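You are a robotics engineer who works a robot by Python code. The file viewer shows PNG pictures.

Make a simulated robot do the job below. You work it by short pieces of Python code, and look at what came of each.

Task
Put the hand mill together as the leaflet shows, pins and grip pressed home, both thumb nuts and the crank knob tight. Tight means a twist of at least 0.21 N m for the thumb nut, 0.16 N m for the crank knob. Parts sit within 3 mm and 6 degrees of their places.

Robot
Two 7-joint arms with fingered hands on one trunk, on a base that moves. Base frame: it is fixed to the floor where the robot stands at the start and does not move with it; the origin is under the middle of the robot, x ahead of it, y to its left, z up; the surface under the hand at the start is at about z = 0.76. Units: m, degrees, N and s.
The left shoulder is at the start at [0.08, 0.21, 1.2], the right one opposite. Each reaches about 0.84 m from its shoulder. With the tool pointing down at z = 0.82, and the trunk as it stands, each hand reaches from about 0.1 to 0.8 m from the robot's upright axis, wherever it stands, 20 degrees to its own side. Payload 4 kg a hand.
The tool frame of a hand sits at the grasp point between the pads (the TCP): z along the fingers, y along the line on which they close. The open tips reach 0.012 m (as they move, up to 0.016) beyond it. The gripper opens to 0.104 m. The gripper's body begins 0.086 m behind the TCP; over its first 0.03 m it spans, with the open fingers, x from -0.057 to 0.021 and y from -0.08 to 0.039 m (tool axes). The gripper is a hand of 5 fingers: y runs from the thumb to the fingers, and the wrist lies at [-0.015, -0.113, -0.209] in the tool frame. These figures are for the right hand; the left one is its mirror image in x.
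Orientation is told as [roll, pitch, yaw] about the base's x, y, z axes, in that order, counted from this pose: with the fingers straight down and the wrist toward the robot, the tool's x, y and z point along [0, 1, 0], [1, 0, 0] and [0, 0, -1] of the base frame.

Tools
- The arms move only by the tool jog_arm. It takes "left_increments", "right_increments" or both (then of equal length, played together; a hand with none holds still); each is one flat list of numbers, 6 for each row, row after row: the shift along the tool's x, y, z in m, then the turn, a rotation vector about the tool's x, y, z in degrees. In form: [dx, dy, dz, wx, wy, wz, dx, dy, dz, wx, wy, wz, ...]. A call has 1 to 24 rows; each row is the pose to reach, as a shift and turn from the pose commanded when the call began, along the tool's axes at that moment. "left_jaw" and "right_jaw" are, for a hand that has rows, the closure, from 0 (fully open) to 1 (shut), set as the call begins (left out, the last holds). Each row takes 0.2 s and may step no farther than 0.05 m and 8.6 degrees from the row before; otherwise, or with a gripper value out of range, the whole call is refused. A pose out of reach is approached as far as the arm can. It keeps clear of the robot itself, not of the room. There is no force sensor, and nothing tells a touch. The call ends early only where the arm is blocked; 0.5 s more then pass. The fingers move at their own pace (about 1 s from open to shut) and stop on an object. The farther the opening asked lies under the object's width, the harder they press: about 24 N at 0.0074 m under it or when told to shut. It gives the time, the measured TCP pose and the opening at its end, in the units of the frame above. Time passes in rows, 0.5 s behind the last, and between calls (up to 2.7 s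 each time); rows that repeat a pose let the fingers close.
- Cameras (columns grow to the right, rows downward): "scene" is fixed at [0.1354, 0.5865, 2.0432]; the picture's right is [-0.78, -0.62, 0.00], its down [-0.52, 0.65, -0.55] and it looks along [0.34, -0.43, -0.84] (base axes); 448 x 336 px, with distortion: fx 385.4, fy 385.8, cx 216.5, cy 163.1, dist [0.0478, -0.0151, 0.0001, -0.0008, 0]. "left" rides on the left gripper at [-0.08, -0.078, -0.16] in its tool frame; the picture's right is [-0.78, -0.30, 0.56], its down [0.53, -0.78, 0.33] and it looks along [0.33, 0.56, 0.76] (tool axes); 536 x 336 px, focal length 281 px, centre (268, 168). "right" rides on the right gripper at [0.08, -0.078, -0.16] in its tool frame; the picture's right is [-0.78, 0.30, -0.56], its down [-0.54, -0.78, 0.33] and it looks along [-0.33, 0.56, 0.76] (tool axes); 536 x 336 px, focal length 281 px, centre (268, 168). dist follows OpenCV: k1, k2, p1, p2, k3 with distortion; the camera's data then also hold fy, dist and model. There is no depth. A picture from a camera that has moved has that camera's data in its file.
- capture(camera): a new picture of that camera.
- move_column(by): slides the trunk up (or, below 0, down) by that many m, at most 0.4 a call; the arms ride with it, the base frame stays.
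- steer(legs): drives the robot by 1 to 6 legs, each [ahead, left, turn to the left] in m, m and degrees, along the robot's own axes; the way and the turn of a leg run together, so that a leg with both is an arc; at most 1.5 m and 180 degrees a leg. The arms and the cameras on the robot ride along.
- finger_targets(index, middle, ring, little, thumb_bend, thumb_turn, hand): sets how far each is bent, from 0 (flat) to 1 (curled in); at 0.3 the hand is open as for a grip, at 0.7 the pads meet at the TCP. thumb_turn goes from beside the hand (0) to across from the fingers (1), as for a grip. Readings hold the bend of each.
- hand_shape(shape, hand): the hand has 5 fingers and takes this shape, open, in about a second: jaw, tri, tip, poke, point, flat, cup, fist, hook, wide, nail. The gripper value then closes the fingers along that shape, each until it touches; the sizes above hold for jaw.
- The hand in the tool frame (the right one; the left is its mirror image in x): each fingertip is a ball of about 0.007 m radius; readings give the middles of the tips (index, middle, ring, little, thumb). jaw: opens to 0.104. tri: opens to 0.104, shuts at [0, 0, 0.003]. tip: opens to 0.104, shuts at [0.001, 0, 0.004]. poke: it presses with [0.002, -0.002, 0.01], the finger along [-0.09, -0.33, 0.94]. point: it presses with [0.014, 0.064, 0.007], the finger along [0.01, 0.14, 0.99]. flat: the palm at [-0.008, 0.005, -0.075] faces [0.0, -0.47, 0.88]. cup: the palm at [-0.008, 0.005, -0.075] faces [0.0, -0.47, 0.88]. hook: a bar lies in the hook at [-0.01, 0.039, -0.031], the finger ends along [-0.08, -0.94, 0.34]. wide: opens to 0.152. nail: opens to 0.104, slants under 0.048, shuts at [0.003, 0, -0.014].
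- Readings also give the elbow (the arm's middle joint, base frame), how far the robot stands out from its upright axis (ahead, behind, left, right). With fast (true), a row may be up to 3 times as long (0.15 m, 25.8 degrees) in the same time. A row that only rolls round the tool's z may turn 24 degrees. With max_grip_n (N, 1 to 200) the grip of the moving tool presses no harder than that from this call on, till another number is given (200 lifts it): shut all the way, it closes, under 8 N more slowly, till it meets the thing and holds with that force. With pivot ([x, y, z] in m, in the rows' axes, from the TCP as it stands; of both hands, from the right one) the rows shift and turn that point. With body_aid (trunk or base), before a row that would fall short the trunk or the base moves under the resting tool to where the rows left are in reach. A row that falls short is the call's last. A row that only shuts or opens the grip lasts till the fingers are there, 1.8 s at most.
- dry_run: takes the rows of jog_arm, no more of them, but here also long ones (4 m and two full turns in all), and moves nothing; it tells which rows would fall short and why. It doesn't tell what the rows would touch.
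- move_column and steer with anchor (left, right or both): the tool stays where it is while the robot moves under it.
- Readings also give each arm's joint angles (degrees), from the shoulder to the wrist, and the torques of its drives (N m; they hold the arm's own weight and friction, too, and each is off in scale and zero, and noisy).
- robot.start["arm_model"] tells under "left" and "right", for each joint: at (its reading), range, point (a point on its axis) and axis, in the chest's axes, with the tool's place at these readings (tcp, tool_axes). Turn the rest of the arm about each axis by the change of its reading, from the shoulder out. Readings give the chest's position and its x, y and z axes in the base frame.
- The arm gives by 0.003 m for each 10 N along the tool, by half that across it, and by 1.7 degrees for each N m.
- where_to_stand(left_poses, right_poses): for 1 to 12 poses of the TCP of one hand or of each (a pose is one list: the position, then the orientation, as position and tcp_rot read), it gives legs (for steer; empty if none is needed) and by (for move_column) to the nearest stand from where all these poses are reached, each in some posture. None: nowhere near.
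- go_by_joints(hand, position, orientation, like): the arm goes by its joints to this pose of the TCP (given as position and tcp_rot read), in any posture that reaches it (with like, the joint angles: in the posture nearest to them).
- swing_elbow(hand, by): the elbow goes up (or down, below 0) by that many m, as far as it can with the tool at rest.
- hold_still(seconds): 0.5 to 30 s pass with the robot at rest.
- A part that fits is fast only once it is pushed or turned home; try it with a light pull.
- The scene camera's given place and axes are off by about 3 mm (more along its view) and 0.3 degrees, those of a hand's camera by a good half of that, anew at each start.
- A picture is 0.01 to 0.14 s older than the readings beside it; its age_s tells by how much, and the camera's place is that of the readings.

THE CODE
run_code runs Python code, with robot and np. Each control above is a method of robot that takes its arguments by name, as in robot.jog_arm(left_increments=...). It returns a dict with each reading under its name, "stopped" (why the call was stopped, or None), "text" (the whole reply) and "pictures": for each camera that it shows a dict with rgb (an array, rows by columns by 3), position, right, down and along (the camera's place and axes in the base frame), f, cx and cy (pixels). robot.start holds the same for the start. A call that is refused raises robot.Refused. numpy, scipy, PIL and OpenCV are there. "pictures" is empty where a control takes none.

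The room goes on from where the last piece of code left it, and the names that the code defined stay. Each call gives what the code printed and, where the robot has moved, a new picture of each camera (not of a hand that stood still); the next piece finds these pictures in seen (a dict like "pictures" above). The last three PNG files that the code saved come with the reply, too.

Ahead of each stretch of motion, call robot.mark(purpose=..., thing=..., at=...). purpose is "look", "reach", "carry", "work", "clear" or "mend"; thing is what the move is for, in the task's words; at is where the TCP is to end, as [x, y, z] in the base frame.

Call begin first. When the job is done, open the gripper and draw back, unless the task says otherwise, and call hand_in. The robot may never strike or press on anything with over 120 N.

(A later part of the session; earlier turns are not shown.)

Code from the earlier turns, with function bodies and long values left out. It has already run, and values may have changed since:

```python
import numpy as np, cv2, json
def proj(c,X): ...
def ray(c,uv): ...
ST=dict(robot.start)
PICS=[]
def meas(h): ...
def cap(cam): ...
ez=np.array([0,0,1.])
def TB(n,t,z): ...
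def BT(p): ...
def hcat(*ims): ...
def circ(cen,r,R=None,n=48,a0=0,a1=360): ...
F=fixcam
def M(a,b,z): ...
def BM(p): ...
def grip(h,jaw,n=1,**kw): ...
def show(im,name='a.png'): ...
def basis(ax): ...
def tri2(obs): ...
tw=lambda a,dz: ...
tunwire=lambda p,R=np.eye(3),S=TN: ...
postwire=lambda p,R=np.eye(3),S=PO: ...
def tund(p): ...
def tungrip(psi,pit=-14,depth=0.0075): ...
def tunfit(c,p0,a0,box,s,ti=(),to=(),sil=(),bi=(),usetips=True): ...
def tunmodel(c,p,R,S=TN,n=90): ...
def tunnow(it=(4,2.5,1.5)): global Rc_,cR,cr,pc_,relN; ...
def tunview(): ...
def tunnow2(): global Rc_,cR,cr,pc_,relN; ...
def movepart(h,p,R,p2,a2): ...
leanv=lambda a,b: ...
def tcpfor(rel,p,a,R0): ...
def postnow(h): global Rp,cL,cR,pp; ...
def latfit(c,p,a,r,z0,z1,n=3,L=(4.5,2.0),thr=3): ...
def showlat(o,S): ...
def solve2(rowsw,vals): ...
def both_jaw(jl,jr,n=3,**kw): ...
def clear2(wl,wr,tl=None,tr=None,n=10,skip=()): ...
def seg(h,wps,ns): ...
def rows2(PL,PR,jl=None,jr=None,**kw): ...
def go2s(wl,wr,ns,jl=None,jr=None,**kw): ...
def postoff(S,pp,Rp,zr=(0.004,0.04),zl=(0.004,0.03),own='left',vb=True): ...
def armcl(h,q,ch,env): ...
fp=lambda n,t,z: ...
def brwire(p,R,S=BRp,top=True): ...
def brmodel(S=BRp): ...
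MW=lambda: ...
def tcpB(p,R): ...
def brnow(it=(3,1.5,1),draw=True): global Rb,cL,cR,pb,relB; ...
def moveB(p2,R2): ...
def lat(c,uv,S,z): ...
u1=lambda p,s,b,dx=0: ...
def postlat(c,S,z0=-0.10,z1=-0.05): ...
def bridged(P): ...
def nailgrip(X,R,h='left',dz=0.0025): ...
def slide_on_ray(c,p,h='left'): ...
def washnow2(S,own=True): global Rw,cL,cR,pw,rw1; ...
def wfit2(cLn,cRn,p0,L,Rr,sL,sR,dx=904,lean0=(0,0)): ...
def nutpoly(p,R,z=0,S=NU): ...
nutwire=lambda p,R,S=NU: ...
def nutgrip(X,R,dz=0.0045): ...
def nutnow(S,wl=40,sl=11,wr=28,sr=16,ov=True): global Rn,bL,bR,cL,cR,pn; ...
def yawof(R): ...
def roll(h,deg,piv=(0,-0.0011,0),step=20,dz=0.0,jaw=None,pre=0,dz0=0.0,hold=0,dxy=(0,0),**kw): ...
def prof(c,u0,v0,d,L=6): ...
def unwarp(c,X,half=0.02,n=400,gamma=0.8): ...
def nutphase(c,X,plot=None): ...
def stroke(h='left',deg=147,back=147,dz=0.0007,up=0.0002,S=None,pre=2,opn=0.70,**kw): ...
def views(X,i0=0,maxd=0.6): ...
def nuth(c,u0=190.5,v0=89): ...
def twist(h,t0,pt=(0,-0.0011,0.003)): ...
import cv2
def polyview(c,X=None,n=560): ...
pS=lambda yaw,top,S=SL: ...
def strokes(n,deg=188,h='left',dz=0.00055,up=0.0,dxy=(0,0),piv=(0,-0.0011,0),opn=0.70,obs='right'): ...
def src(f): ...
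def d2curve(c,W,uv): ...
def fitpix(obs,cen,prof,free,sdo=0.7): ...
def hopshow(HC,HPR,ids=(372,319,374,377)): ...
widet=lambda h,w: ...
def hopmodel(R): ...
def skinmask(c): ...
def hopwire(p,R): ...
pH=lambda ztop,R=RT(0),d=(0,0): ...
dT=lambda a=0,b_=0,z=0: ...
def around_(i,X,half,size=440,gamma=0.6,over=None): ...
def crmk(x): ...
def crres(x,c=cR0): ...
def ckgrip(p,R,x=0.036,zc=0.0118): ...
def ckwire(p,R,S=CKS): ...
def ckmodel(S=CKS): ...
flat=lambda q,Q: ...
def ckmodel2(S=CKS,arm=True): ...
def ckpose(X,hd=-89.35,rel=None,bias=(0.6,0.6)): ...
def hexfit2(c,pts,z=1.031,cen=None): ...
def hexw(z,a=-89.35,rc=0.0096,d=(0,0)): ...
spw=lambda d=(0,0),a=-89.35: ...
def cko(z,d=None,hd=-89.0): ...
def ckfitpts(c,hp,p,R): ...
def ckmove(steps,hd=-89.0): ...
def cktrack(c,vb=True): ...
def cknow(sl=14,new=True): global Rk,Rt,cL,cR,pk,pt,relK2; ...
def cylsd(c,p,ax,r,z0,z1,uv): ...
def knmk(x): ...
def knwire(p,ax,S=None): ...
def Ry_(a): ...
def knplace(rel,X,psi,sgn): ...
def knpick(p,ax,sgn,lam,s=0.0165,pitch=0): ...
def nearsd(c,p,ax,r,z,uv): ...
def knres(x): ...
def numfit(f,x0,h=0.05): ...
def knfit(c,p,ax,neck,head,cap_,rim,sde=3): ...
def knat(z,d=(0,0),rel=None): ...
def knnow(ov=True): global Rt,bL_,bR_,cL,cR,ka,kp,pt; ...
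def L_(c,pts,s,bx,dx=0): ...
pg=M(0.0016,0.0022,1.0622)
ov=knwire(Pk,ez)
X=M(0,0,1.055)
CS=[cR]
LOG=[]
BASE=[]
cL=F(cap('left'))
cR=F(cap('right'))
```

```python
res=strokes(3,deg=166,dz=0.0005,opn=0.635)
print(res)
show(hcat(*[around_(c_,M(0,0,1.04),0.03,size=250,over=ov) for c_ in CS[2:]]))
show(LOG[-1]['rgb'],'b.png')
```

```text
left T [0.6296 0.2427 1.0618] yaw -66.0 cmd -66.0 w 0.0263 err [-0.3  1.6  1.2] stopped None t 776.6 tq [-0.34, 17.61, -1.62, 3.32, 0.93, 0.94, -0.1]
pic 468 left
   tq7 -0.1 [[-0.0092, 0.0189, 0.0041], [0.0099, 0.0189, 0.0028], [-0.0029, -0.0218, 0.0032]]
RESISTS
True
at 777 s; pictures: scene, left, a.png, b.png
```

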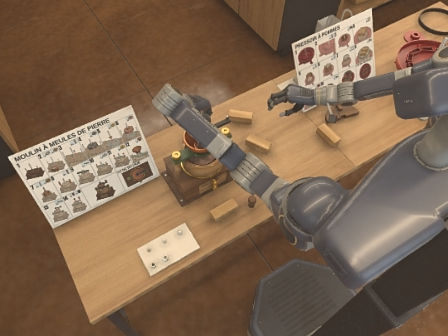

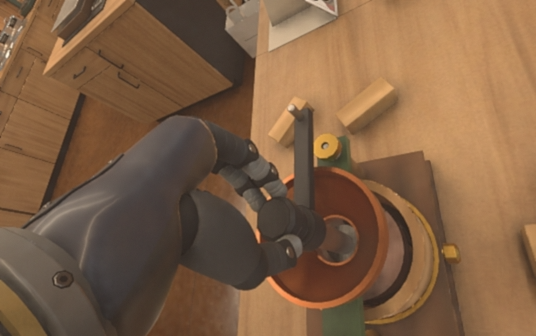

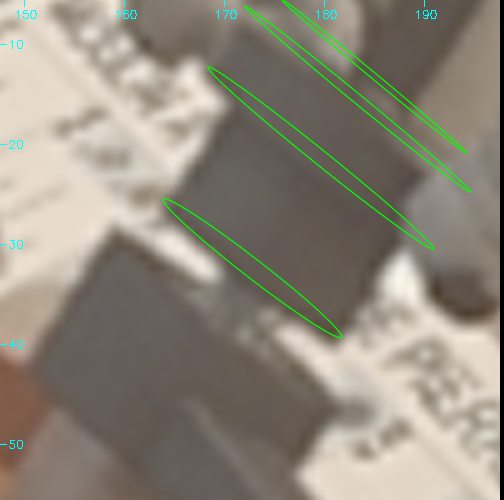

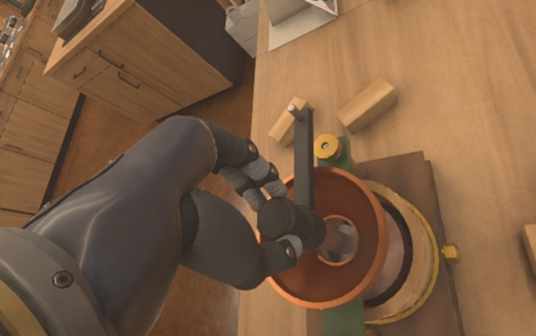

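```python
cR=F(cap('right'));CS.append(cR);cL=LOG[-1]
show(hcat(*[around_(c_,M(0,0,1.04),0.03,size=300,over=ov) for c_ in (CS[0],CS[2],CS[-1])]))
show(around_(cL,M(0,0,1.055),0.04,over=ov),'b.png')
print(ST['left_joint angles'],ST['left_joint torques'],ST['left_fingertips'],ST['left_bend'])
```

```text
pic 469 right
[-5.1, 56.7, 30.2, 64.0, 12.5, -108.9, -75.5] [-0.34, 17.61, -1.62, 3.32, 0.93, 0.94, -0.1] [[-0.0092, 0.0189, 0.0041], [0.0099, 0.0189, 0.0028], [0.0249, -0.0039, -0.0661], [0.0368, -0.0066, -0.0704], [-0.0029, -0.0218, 0.0032]] [0.61, 0.61, 1.0, 1.0, 0.59, 1.0]
at 777 s; pictures: a.png, b.png
```

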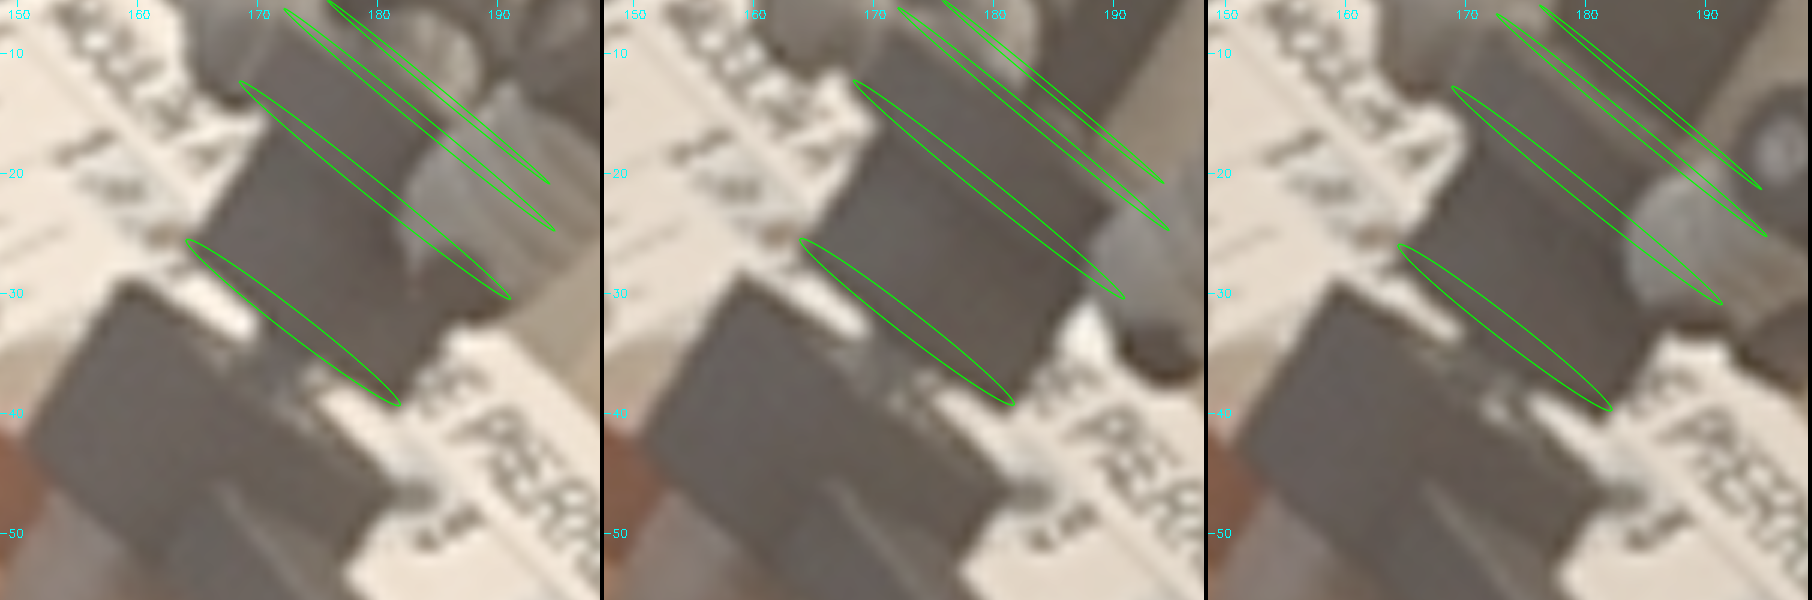

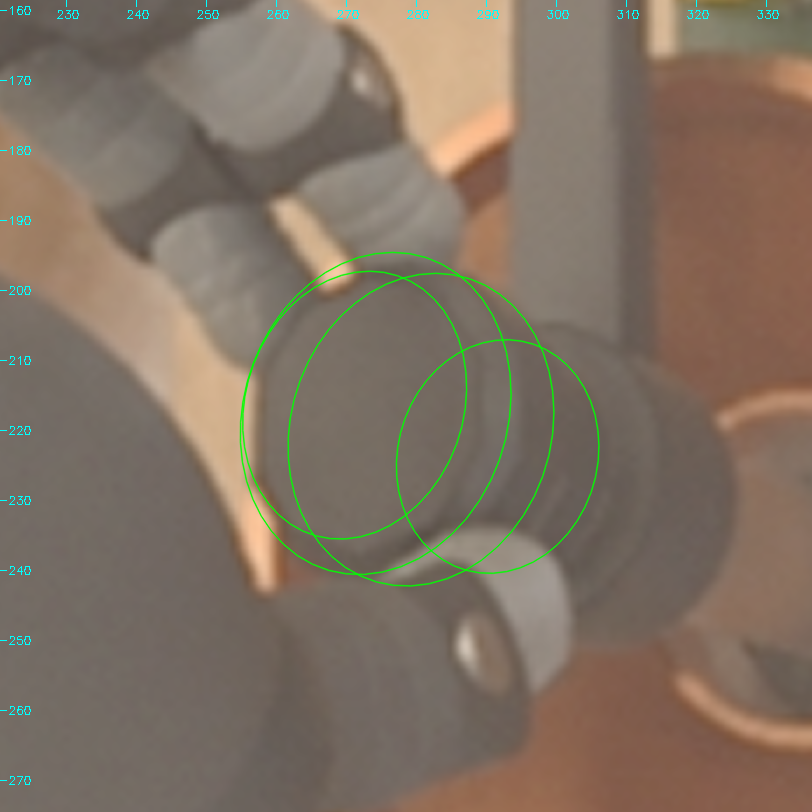

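```python
def kstrokes(n,deg=166,dz=0.00055,opn=0.635,lim=0.0042):
    for it in range(n):
        roll('left',-deg,jaw=opn,pre=1,step=23.8)
        roll('left',deg,jaw=1,pre=2,dz=dz,step=23.8)
        ca=F(cap('left'));LOG.append(ca);CS.append(F(cap('right')));tq=ST['left_joint torques'];tp_=np.array(ST['left_fingertips'])[[0,1,4]]
        print('   tq7',tq[6],tp_.tolist())
        if abs(tq[6])>0.25 or abs(tp_[2,0])>lim: print('RESISTS');return True
        BASE.append(tq)
    return False
res=kstrokes(2)
show(hcat(*[around_(c_,M(0,0,1.04),0.03,size=300,over=ov) for c_ in CS[-3:]]))
```

```text
left T [0.6295 0.2428 1.061 ] yaw 100.2 cmd 100.0 w 0.0385 err [ 0.2 -0.4  0.4] stopped None t 779.5 tq [-0.93, 17.29, -2.76, 3.57, -0.96, -0.12, 0.09]
left T [0.6299 0.2424 1.0614] yaw -65.9 cmd -66.0 w 0.0262 err [0.  1.4 1.3] stopped None t 782.2 tq [-1.44, 17.9, -1.39, 3.68, 1.21, 0.59, 0.07]
pic 470 left
pic 471 right
   tq7 0.07 [[-0.0089, 0.0196, 0.0035], [0.0084, 0.0185, 0.003], [-0.0019, -0.0225, 0.0035]]
left T [0.6294 0.2425 1.0618] yaw 100.2 cmd 100.0 w 0.0376 err [ 0.1 -0.7  1.7] stopped None t 785.4 tq [-0.82, 16.45, -2.62, 3.35, -0.75, 0.06, -0.03]
left T [0.6296 0.2423 1.0611] yaw -65.5 cmd -66.0 w 0.0252 err [-0.3  1.3  1.6] stopped None t 788.7 tq [-1.1, 18.12, -1.75, 3.11, 1.28, 1.46, -0.19]
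pic 472 left
pic 473 right
   tq7 -0.19 [[-0.0082, 0.0191, 0.004], [0.009, 0.019, 0.0046], [-0.0019, -0.0225, 0.0032]]
at 789 s; pictures: scene, a.png
```

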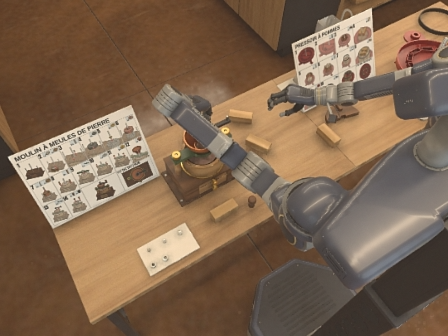

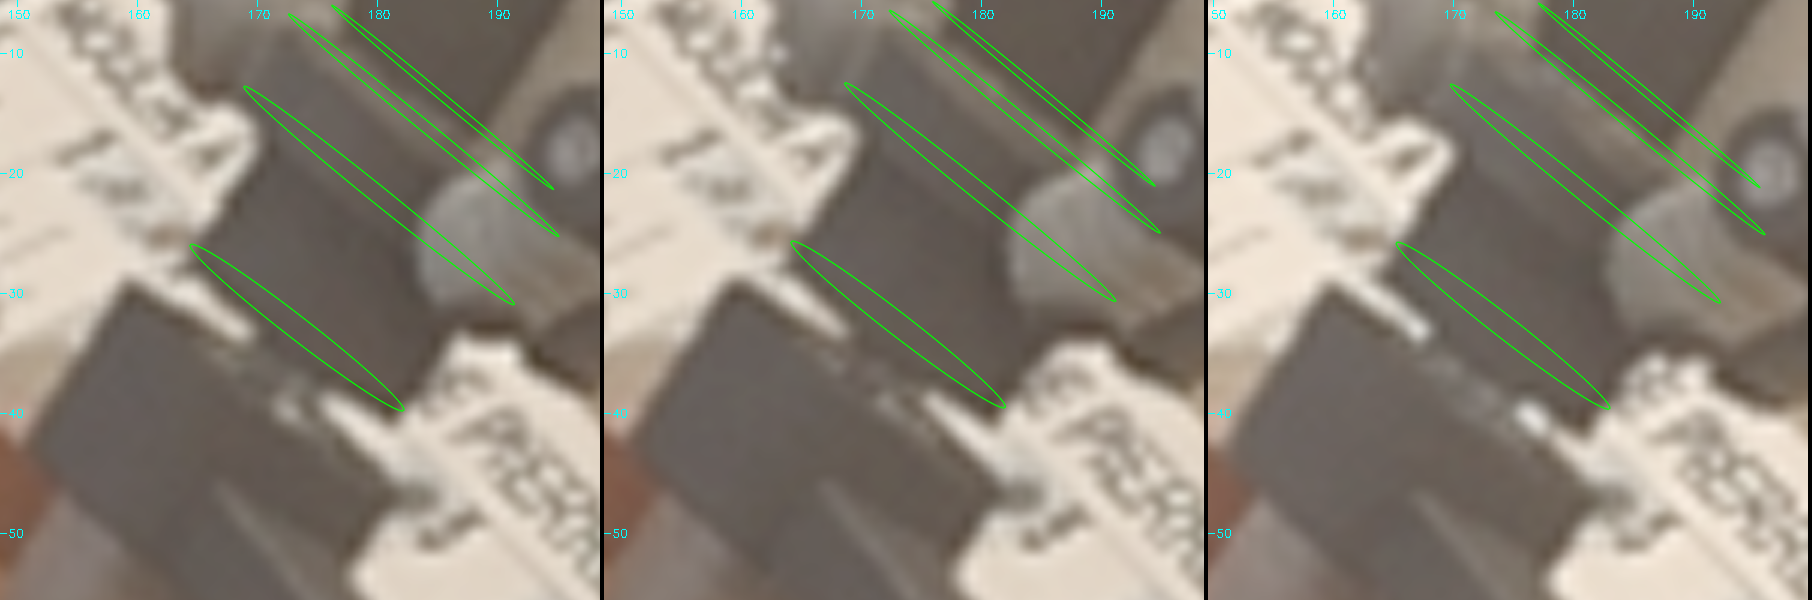

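```python
def kstrokes(n,deg=166,dz=0.00055,opn=0.635,lim=0.0042,dn=0.0,dxy=(0,0)):
    for it in range(n):
        roll('left',-deg,jaw=opn,pre=1,step=23.8,dz=dn if it==0 else 0,dxy=dxy if it==0 else (0,0))
        roll('left',deg,jaw=1,pre=2,dz=dz,step=23.8)
        ca=F(cap('left'));LOG.append(ca);CS.append(F(cap('right')));tq=ST['left_joint torques'];tp_=np.array(ST['left_fingertips'])[[0,1,4]]
        print('   tq7',tq[6],tp_.tolist())
        if abs(tq[6])>0.28 or abs(tp_[2,0])>lim: print('RESISTS');return True
        BASE.append(tq)
    return False
res=kstrokes(3,dn=0.0015,dxy=(-0.0003,0.0006))
show(hcat(*[around_(c_,M(0,0,1.04),0.03,size=300,over=ov) for c_ in CS[-3:]]))
```

```text
left T [0.6294 0.243  1.0588] yaw 100.4 cmd 100.0 w 0.0362 err [ 0.4 -0.8  0.8] stopped None t 791.8 tq [-0.64, 17.41, -3.13, 3.17, -0.78, -0.04, 0.02]
left T [0.6292 0.2435 1.0569] yaw -66.1 cmd -66.0 w 0.0237 err [-0.4  1.8 -0.6] stopped None t 794.9 tq [-1.19, 17.66, -1.71, 3.44, 1.42, 0.71, -0.07]
pic 474 left
pic 475 right
   tq7 -0.07 [[-0.0085, 0.0187, 0.0037], [0.0091, 0.0188, 0.0042], [-0.0016, -0.0223, 0.003]]
left T [0.6295 0.2442 1.0589] yaw 100.5 cmd 100.0 w 0.0362 err [0.5 0.4 1.4] stopped None t 798.0 tq [-0.5, 17.55, -2.65, 3.04, -0.77, -0.06, -0.02]
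left T [0.6304 0.2428 1.0578] yaw -65.6 cmd -66.0 w 0.0253 err [0.8 1.2 0.9] stopped None t 801.0 tq [-0.91, 16.35, -2.01, 3.05, 0.98, 0.1, -0.05]
pic 476 left
pic 477 right
   tq7 -0.05 [[-0.009, 0.0199, 0.003], [0.009, 0.0194, 0.0026], [-0.0023, -0.0229, 0.0023]]
left T [0.628  0.2438 1.058 ] yaw 100.1 cmd 100.0 w 0.0366 err [-0.9  0.   1.1] stopped None t 804.1 tq [-0.55, 16.34, -2.88, 3.31, -0.77, 0.01, -0.03]
left T [0.6298 0.2422 1.0581] yaw -65.9 cmd -66.0 w 0.0251 err [0.2 0.5 1.7] stopped None t 807.2 tq [-0.5, 17.85, -1.79, 3.72, 1.19, 0.61, -0.06]
pic 478 left
pic 479 right
   tq7 -0.06 [[-0.009, 0.0189, 0.0032], [0.0075, 0.0189, 0.004], [-0.0011, -0.0224, 0.0034]]
at 807 s; pictures: scene, left, a.png
```

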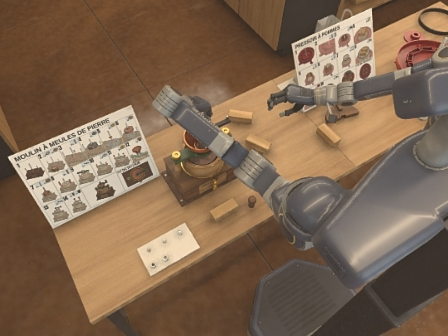

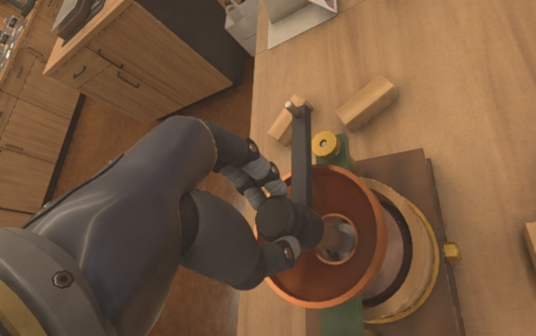

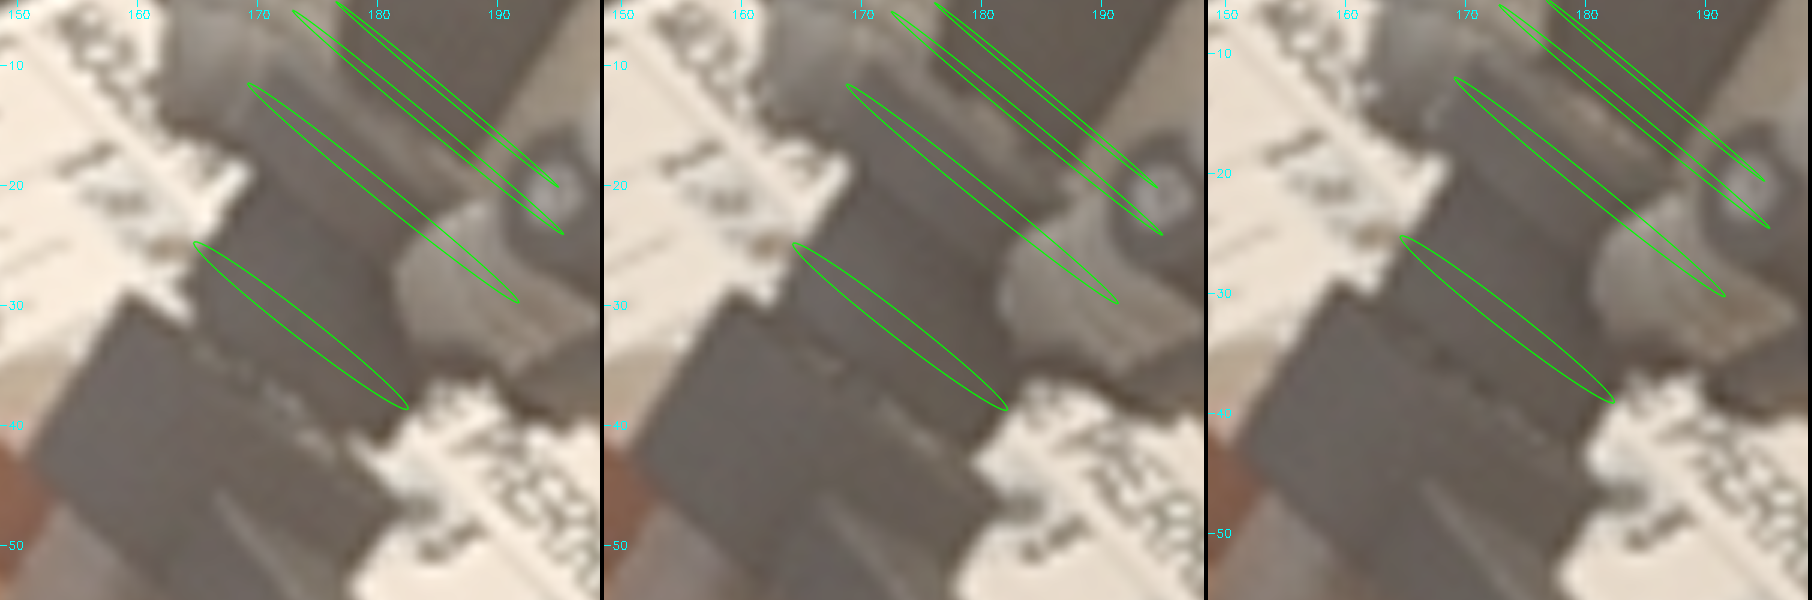

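```python
res=kstrokes(3,dn=0.0006,lim=0.0035)
show(hcat(*[around_(c_,M(0,0,1.04),0.03,size=300,over=ov) for c_ in CS[-3:]]))
```

```text
left T [0.6292 0.243  1.0574] yaw 100.0 cmd 100.0 w 0.0374 err [ 0.2 -0.7  1.6] stopped None t 810.5 tq [-0.15, 17.33, -2.88, 3.05, -0.74, 0.05, 0.0]
left T [0.6304 0.2421 1.0569] yaw -65.6 cmd -66.0 w 0.0271 err [0.8 0.4 1.7] stopped None t 813.6 tq [-0.73, 18.07, -2.05, 3.52, 1.37, 0.79, -0.08]
pic 480 left
pic 481 right
   tq7 -0.08 [[-0.0093, 0.0196, 0.0043], [0.0079, 0.019, 0.003], [-0.0017, -0.0221, 0.0025]]
left T [0.6298 0.2429 1.0559] yaw 99.9 cmd 100.0 w 0.0375 err [ 0.9 -0.8  0.7] stopped None t 817.1 tq [-0.29, 17.39, -2.97, 2.59, -0.79, 0.01, 0.07]
left T [0.6335 0.2426 1.055 ] yaw -65.3 cmd -66.0 w 0.0245 err [3.9 0.9 0.3] stopped None t 819.8 tq [-2.94, 15.13, -1.98, 3.23, 1.47, -1.54, -0.16]
pic 482 left
pic 483 right
   tq7 -0.16 [[-0.0093, 0.0201, 0.0042], [0.0102, 0.0155, 0.0029], [-0.0101, -0.0212, 0.0026]]
RESISTS
at 820 s; pictures: scene, a.png
```

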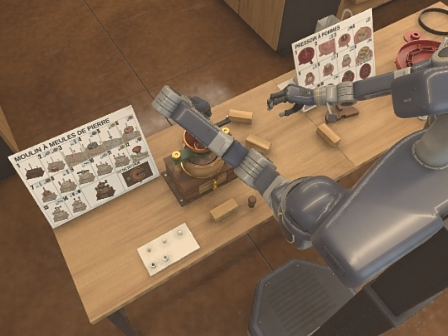

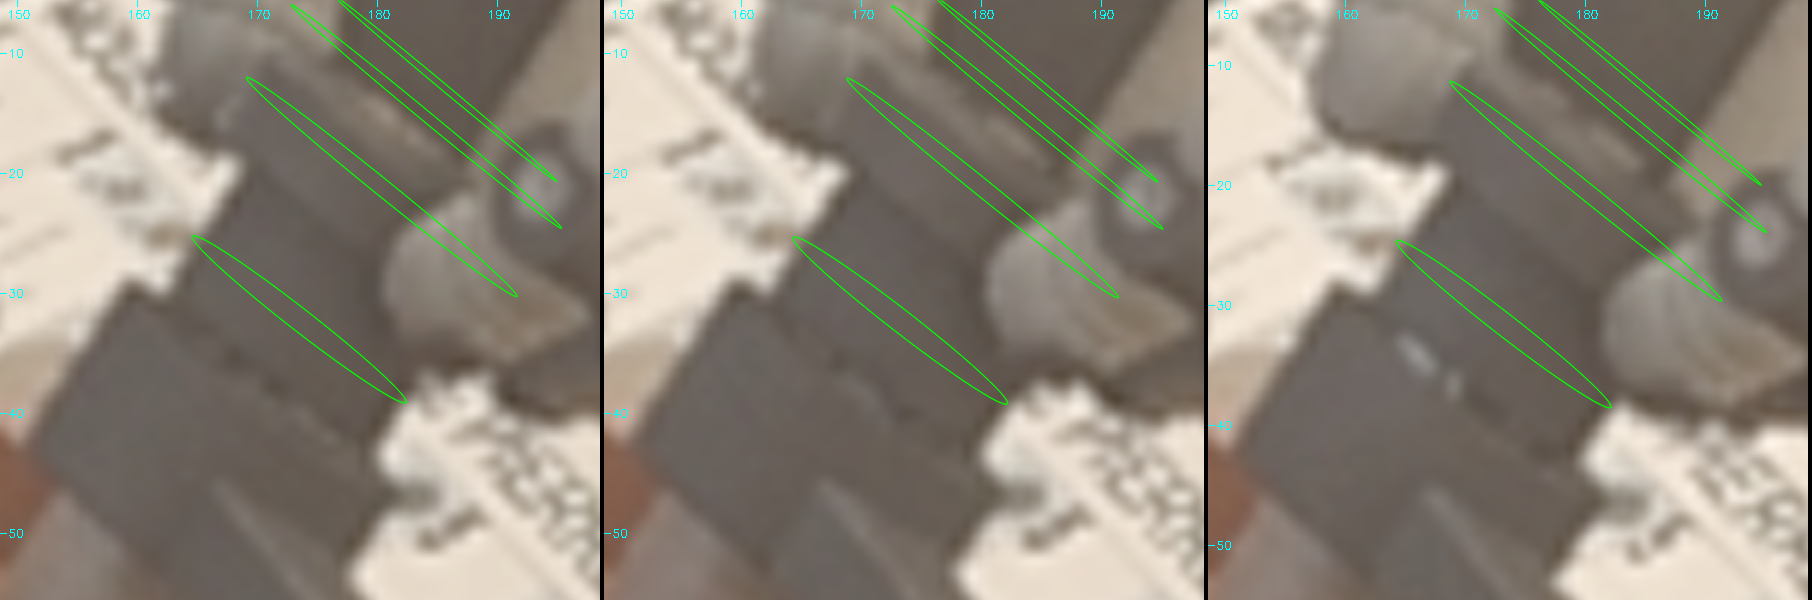

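```python
B0=np.mean(BASE[-4:],0);print(B0.round(2),np.std(BASE[-4:],0).round(2))
twist('left',B0)
show(around_(LOG[-1],M(0,0,1.05),0.045))
```

```text
[-0.83 17.48 -1.89  3.43  1.24  0.55 -0.06] [0.25 0.67 0.14 0.24 0.17 0.27 0.01]
F [-7.5 -1.9  0.6] Mz -0.47 q7 only -0.12 [ 0.49  0.82 -0.14 -0.62 -0.01 -0.02  0.  ]
at 820 s; pictures: a.png
```

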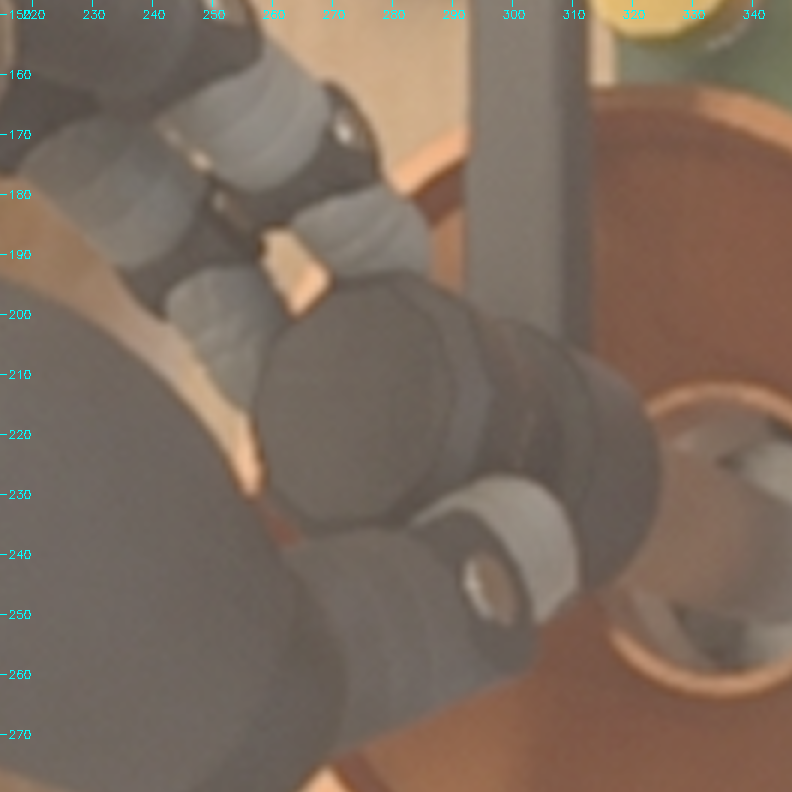

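```python
cA=LOG[-1]
roll('left',-45,jaw=0.635,pre=2,step=22.6,dz=0.0003)
cB=F(cap('left'))
roll('left',45,jaw=1,pre=3,step=11.3,max_grip_n=22)
cC=F(cap('left'));print(np.array(ST['left_fingertips'])[[0,1,4]].tolist())
twist('left',B0)
show(hcat(*[around_(c_,M(0,0,1.05),0.03,size=300) for c_ in (cA,cB,cC)]))
```

```text
left T [0.6309 0.2414 1.0557] yaw -21.0 cmd -21.0 w 0.0369 err [ 0.8 -0.8  1.3] stopped None t 822.6 tq [-0.33, 14.53, -3.03, 3.66, 0.64, 0.43, -0.01]
pic 484 left
left T [0.6325 0.2442 1.0551] yaw -65.1 cmd -66.0 w 0.0214 err [2.9 2.5 0.7] stopped None t 825.3 tq [-3.77, 15.0, -2.49, 2.51, 1.59, -2.27, -0.17]
pic 485 left
[[-0.0092, 0.0198, 0.0043], [0.01, 0.0145, 0.0033], [-0.0127, -0.0185, 0.002]]
F [-9.9 -3.3  0.6] Mz -0.62 q7 only -0.13 [ 0.41  0.38  0.3  -0.35  0.04 -0.01 -0.  ]
at 825 s; pictures: scene, left, a.png
```

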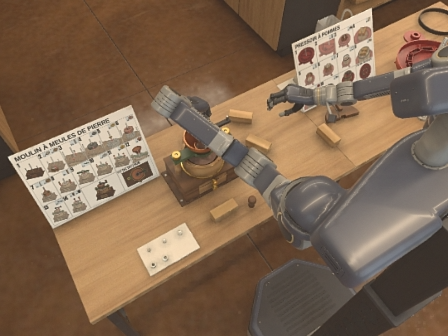

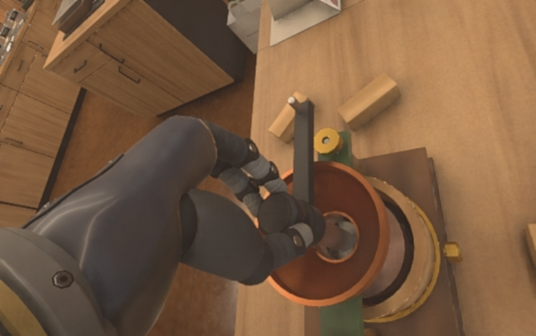

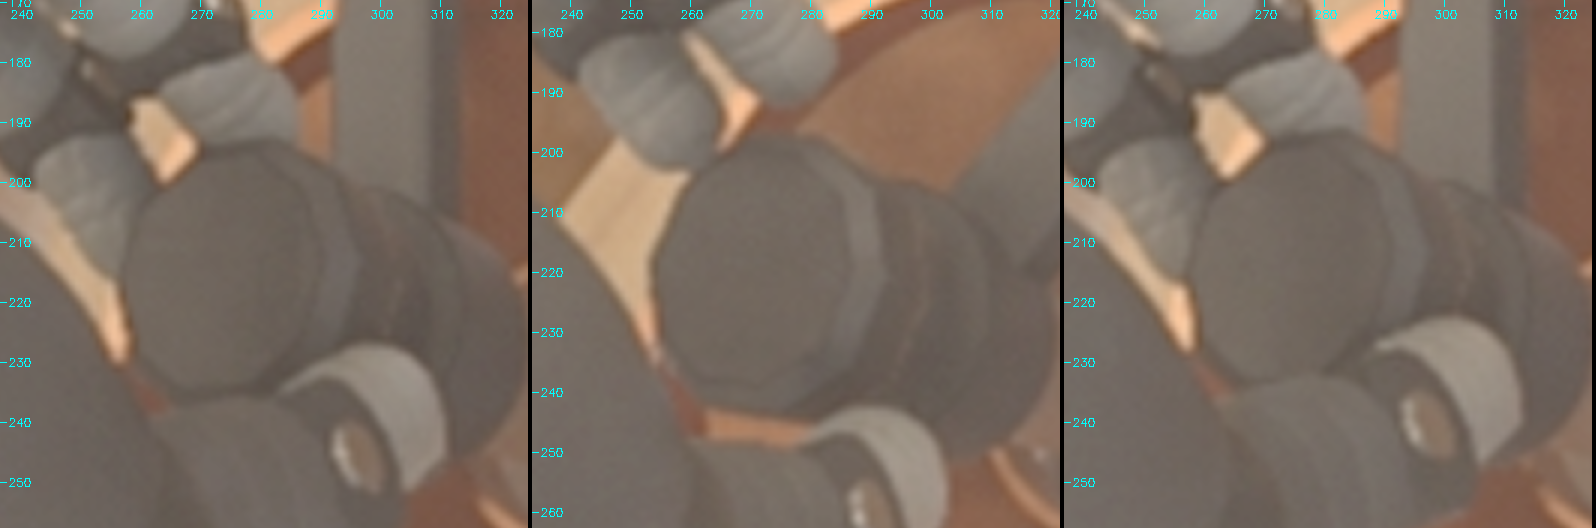

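```python
cR=F(cap('right'))
XP=M(0,-0.104,1.033)
show(hcat(around_(cR,XP,0.025),around_(LOG[-2],XP,0.025),around_(F(PICS[456]),XP,0.025,size=400)))
XG=TB(0.4214,0.153,0.79)
src(views)
print(views(XG,0,0.35))
```

```text
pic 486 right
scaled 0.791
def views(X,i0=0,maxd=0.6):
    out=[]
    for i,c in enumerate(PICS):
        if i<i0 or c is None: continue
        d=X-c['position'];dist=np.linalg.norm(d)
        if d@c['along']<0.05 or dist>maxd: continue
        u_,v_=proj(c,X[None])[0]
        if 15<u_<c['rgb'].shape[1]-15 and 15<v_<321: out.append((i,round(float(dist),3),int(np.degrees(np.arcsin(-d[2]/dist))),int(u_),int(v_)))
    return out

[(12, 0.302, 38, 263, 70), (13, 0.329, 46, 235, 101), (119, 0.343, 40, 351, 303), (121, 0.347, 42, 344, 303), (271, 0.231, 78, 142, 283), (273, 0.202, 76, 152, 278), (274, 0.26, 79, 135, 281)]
at 825 s; pictures: a.png
```

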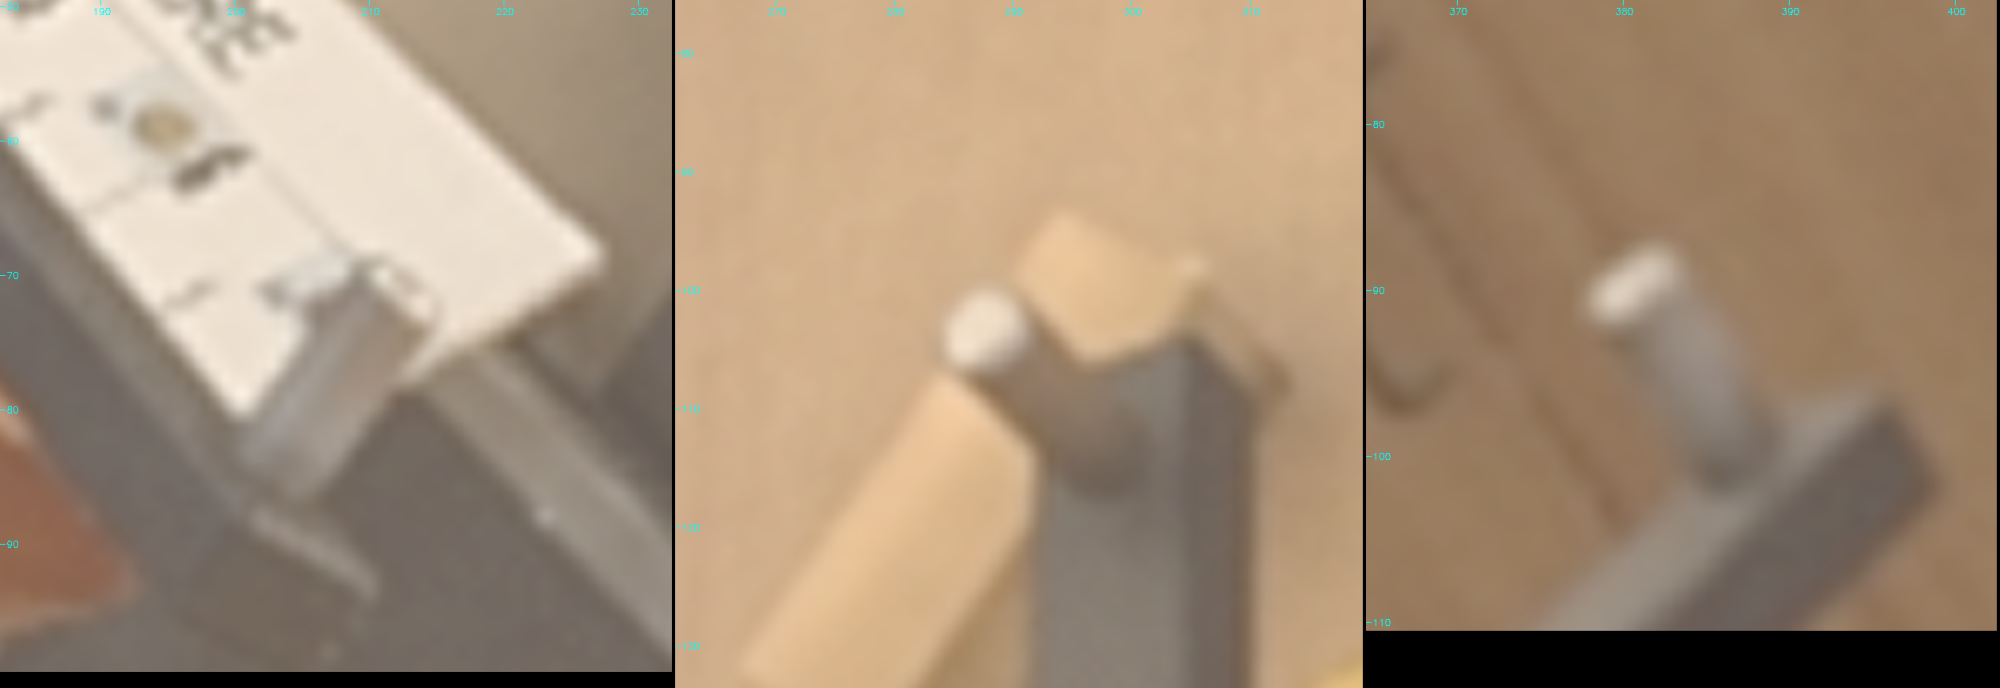

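```python
src(tri2)
cP=LOG[-2];c456=F(PICS[456])
def tri_n(obs):
    A=np.zeros((3,3));bb=np.zeros(3);RR=[]
    for c_,uv in obs:
        d=ray(c_,np.array(uv,float));d=np.ravel(d[1] if isinstance(d,tuple) else d);d=d/np.linalg.norm(d);P_m=np.eye(3)-np.outer(d,d);A+=P_m;bb+=P_m@c_['position']
    X_=np.linalg.solve(A,bb);return X_,[ (proj(c_,X_[None])[0]-uv).round(1).tolist() for c_,uv in obs]
tipP,e=tri_n([(cR,(212.0,70.8)),(cP,(287.5,103.2)),(c456,(380.6,89.6))]);print(BM(tipP),e)
footP,e=tri_n([(cR,(203.0,85.2)),(cP,(297.3,113.2)),(c456,(386.6,99.8))]);print(BM(footP),e)
show(hcat(*[around_(F(PICS[i]),XG,0.04,size=250) for i in (12,13,119,273)]))
```

```text
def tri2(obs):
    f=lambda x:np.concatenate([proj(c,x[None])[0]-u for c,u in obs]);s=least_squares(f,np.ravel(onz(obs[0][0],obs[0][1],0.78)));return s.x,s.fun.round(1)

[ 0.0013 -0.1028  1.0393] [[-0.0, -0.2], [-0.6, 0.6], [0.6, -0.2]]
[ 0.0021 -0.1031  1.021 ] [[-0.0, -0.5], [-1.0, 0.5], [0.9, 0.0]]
at 825 s; pictures: a.png
```

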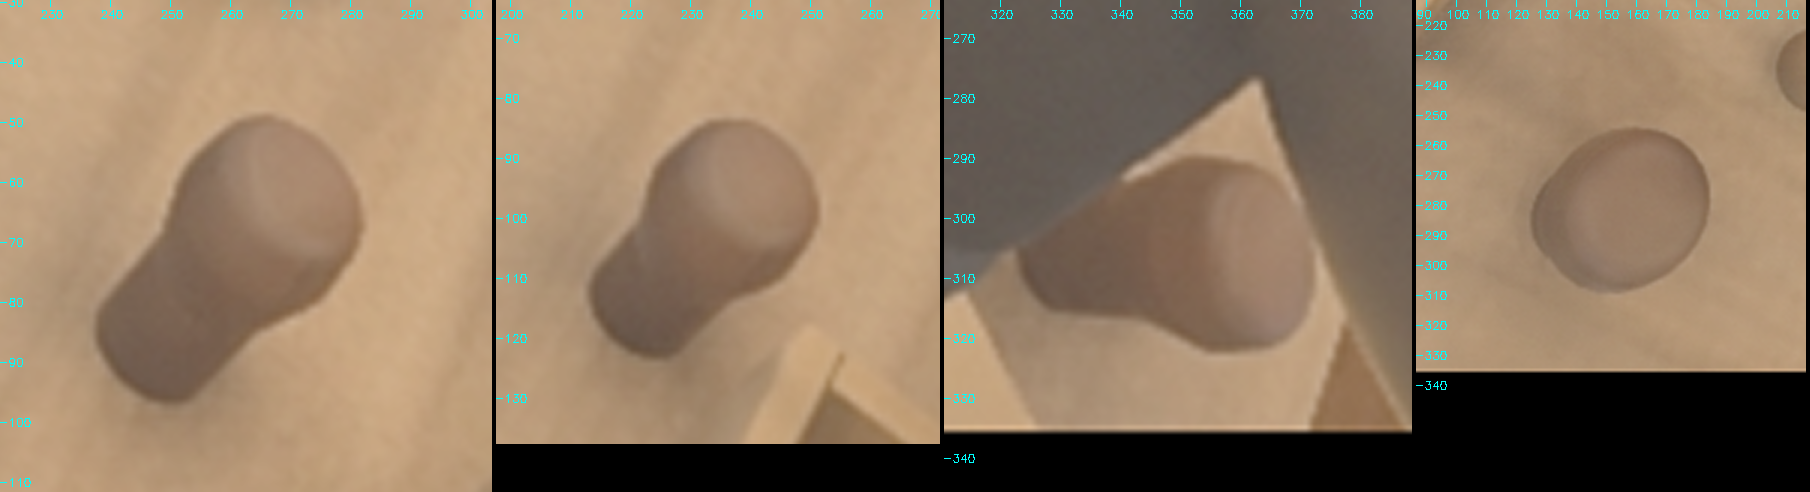

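```python
from scipy.optimize import least_squares, minimize
from scipy import ndimage as ndi
def gprof(S):
    r1,z1,r2,z2,z3,r4,z4=S;return [(r1,0),(r1,z1),(r2,z2),(r2,z3),(r4,z4)]
def gwire(p,ax,S): 
    B_=basis(ax);return [circ(p+ax*z_,r_,B_) for r_,z_ in gprof(S)]
def gmask(c,p,ax,S,bx,s=6):
    B_=basis(ax);W=[proj(c,circ(p+ax*z_,r_,B_)) for r_,z_ in gprof(S)]
    m=np.zeros(((bx[3]-bx[1])*s,(bx[2]-bx[0])*s),np.uint8)
    for a_,b_ in zip(W[:-1],W[1:]):
        pts=(np.vstack([a_,b_])-[bx[0]-0.5,bx[1]-0.5])*s-0.5
        cv2.fillConvexPoly(m,cv2.convexHull((pts*16).round().astype(np.int32)),255,cv2.LINE_AA,4)
    return cv2.resize(m.astype(np.float32)/255,(bx[2]-bx[0],bx[3]-bx[1]),interpolation=cv2.INTER_AREA)
GS=np.array([0.012,0.022,0.0172,0.034,0.043,0.011,0.049])
G0=TB(0.4214,0.153,0.761)
ims=[]
for i in (12,13,119,273):
    c_=F(PICS[i]);ims.append(around_(c_,XG,0.04,size=250,over=gwire(G0,ez,GS)))
show(hcat(*ims))
```

```text
at 825 s; pictures: a.png
```

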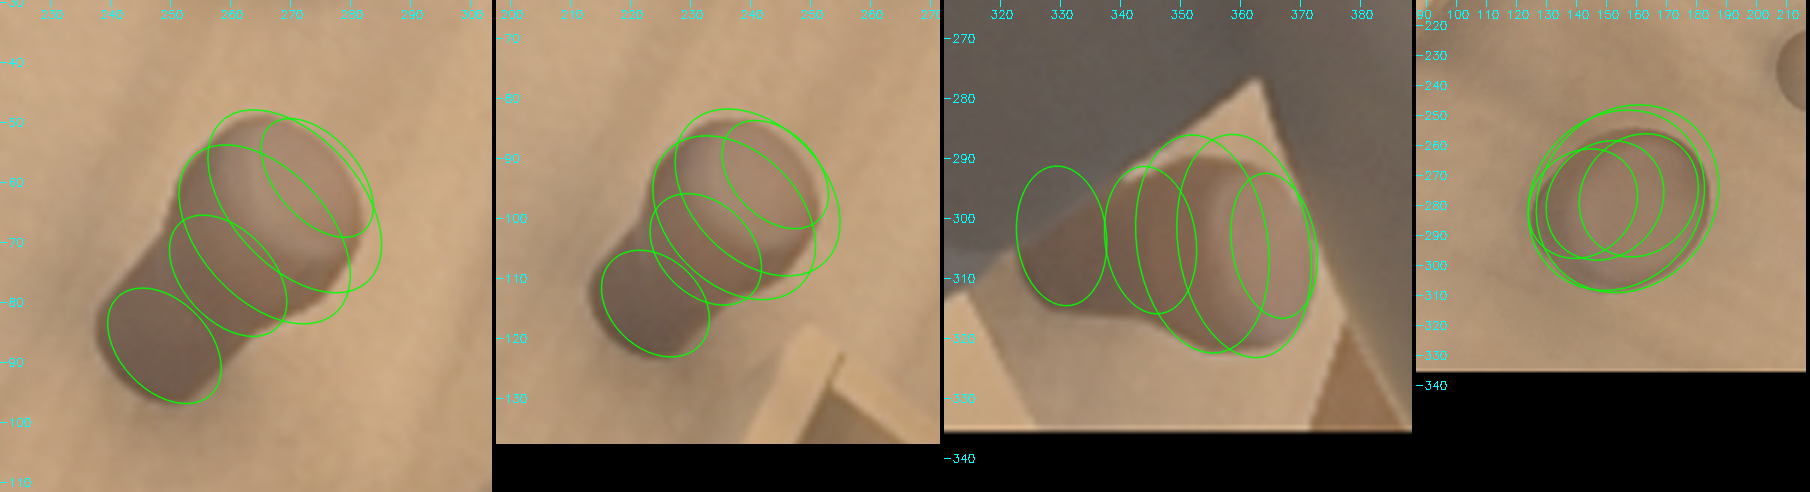

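```python
def outline(c,bx,thr=None):
    im=c['rgb'][bx[1]:bx[3],bx[0]:bx[2]].astype(np.float32).mean(2);big=cv2.resize(im,None,fx=4,fy=4,interpolation=cv2.INTER_CUBIC)
    return big
def contour_pts(c,bx,thr):
    big=outline(c,bx);m=(big<thr).astype(np.uint8);m=ndi.binary_fill_holes(m).astype(np.uint8)
    cs,_=cv2.findContours(m,cv2.RETR_EXTERNAL,cv2.CHAIN_APPROX_NONE);cc=max(cs,key=len)[:,0,:].astype(float)
    return (cc+0.5)/4-0.5+[bx[0],bx[1]]
def gsd(c,p,ax,S,pts):
    B_=basis(ax);W=[proj(c,circ(p+ax*z_,r_,B_)) for r_,z_ in gprof(S)];d=np.full(len(pts),1e9)
    for a_,b_ in zip(W[:-1],W[1:]):
        h_=cv2.convexHull(np.vstack([a_,b_]).astype(np.float32))
        d=np.minimum(d,[-cv2.pointPolygonTest(h_,(float(x),float(y)),True) for x,y in pts])
    return d
OB=[]
for i,bx in ((12,(230,42,290,103)),(13,(207,78,257,118+8)),(273,(118,245,192,316))):
    c_=F(PICS[i]);im=c_['rgb'][bx[1]:bx[3],bx[0]:bx[2]].astype(float)
    g=im[...,1];bg=np.median(np.r_[g[0],g[-1],g[:,0],g[:,-1]])
    big=cv2.resize(g.astype(np.float32),None,fx=4,fy=4,interpolation=cv2.INTER_CUBIC);thr=bg*0.80
    m=ndi.binary_fill_holes(big<thr).astype(np.uint8);cs,_=cv2.findContours(m,cv2.RETR_EXTERNAL,cv2.CHAIN_APPROX_NONE);cc=max(cs,key=len)[:,0,:].astype(float)
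    OB.append((c_,((cc+0.5)/4-0.5+[bx[0],bx[1]])[::8]));print(i,bg,len(cc))
def rs(x):
    S=x[:7]/1000
    return np.concatenate([gsd(c_,G0+np.r_[x[7+2*k:9+2*k],0]/1000,ez,S,pts) for k,(c_,pts) in enumerate(OB)]+[(x[7:9]-x[9:11])*0.7,(x[9:11]-x[11:13])*0.3])
s_=least_squares(rs,np.r_[GS*1000,np.zeros(6)],diff_step=None,x_scale=1,loss='soft_l1',f_scale=0.5,jac=lambda x:np.array([(rs(x+e_*0.1)-rs(x-e_*0.1))/0.2 for e_ in np.eye(13)]).T)
print(s_.x.round(1),np.abs(s_.fun).mean());GS=s_.x[:7]/1000
show(hcat(*[around_(c_,XG,0.04,size=300,over=gwire(G0+np.r_[s_.x[7+2*k:9+2*k],0]/1000,ez,GS)) for k,(c_,pts) in enumerate(OB)]))
print([BT(G0+np.r_[s_.x[7+2*k:9+2*k],0]/1000).round(4) for k in range(3)])
```

```text
12 119.0 574
13 114.0 494
273 97.0 642
[12.3 29.3 15.5 36.  37.  13.  48.8 -3.9 -4.5 -3.7 -4.3 -1.9 -1. ] 0.8303953920930116
[array([0.4193, 0.1474, 0.761 ]), array([0.4195, 0.1477, 0.761 ]), array([0.42  , 0.1514, 0.761 ])]
at 825 s; pictures: a.png
```

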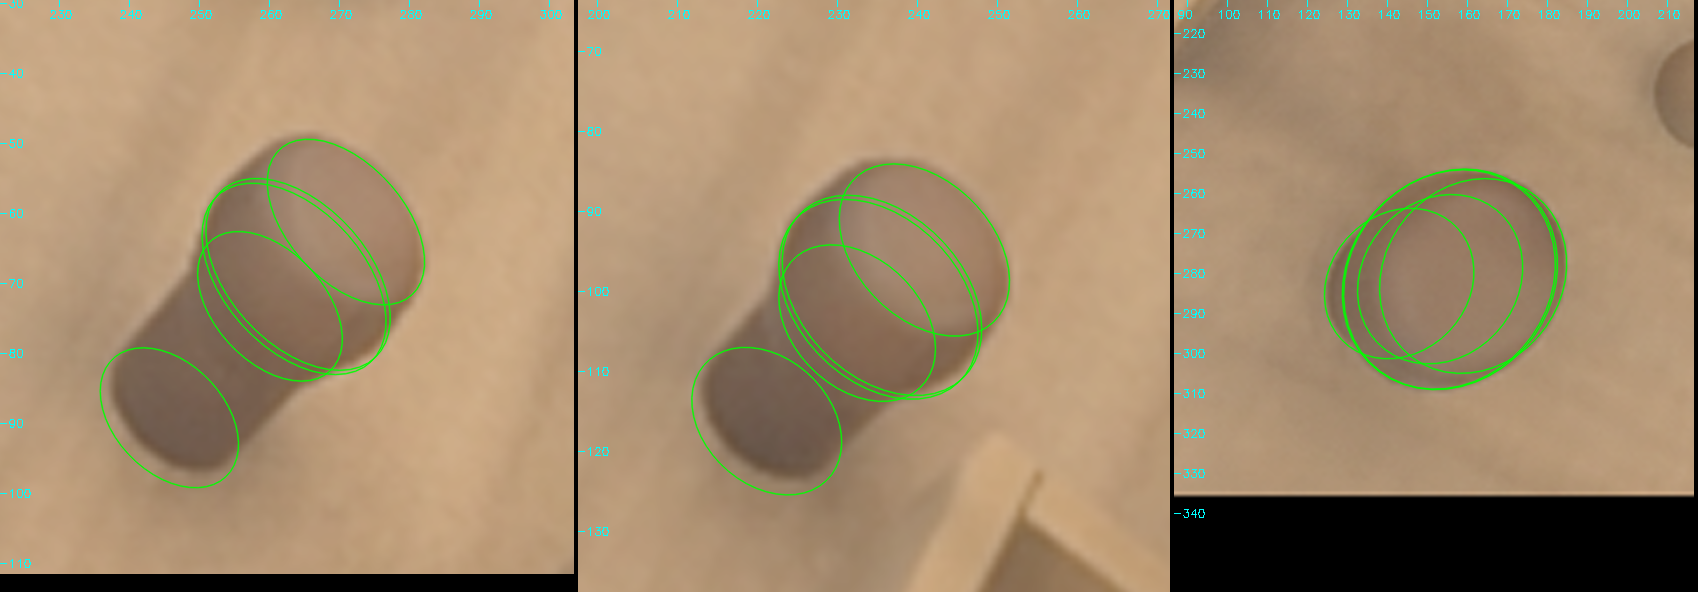

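```python
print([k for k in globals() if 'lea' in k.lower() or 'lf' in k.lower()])
cs_=F(cap('scene'))
Xl,e=tri_n([(cs_,(137,176)),(F(PICS[460]),(358,107))]);print(BT(Xl),e)
v=views(Xl,0,0.45);print(v)
```

```text
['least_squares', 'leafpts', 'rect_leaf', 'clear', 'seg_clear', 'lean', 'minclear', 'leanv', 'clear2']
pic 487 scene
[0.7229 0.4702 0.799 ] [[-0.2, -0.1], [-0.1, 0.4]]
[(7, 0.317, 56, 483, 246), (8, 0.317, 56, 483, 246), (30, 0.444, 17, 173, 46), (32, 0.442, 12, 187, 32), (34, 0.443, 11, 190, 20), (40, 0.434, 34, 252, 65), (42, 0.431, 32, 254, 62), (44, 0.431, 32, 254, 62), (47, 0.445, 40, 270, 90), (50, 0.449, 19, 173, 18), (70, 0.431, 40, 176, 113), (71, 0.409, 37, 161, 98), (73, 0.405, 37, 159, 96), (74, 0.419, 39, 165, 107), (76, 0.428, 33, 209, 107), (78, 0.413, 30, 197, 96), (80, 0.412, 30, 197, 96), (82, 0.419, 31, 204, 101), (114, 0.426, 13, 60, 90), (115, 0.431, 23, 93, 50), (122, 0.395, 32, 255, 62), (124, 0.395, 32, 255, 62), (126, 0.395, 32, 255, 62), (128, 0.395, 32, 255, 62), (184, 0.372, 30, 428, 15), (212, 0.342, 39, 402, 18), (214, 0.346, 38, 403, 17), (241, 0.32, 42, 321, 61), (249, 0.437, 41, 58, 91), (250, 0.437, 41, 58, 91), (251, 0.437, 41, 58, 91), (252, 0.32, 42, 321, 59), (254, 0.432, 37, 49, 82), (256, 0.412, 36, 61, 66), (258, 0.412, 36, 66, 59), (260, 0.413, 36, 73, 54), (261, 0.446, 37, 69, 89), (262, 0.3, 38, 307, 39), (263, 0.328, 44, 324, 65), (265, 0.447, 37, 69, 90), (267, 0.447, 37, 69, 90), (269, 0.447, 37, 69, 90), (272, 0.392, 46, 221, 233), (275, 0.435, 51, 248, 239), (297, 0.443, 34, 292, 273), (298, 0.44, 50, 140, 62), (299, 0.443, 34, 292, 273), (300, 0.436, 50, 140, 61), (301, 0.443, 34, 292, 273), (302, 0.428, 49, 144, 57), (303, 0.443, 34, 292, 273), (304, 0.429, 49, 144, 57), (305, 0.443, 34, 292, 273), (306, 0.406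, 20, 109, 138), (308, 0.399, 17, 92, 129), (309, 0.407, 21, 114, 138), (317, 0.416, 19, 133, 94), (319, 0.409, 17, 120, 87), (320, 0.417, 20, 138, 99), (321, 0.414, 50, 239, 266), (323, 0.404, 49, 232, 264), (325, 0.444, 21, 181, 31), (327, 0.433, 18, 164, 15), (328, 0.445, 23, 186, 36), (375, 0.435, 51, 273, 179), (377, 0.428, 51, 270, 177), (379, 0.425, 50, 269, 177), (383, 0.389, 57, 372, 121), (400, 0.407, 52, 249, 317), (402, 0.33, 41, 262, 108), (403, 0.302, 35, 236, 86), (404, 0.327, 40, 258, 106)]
at 825 s; pictures: none, as the robot has not moved
```

```python
show(hcat(around_(F(PICS[403]),Xl+dT(0,0.03,0),0.11,size=480,gamma=0.9),around_(F(PICS[262]),Xl+dT(0,0.03,0),0.11,size=480,gamma=0.9)))
```

```text
at 825 s; pictures: a.png
```

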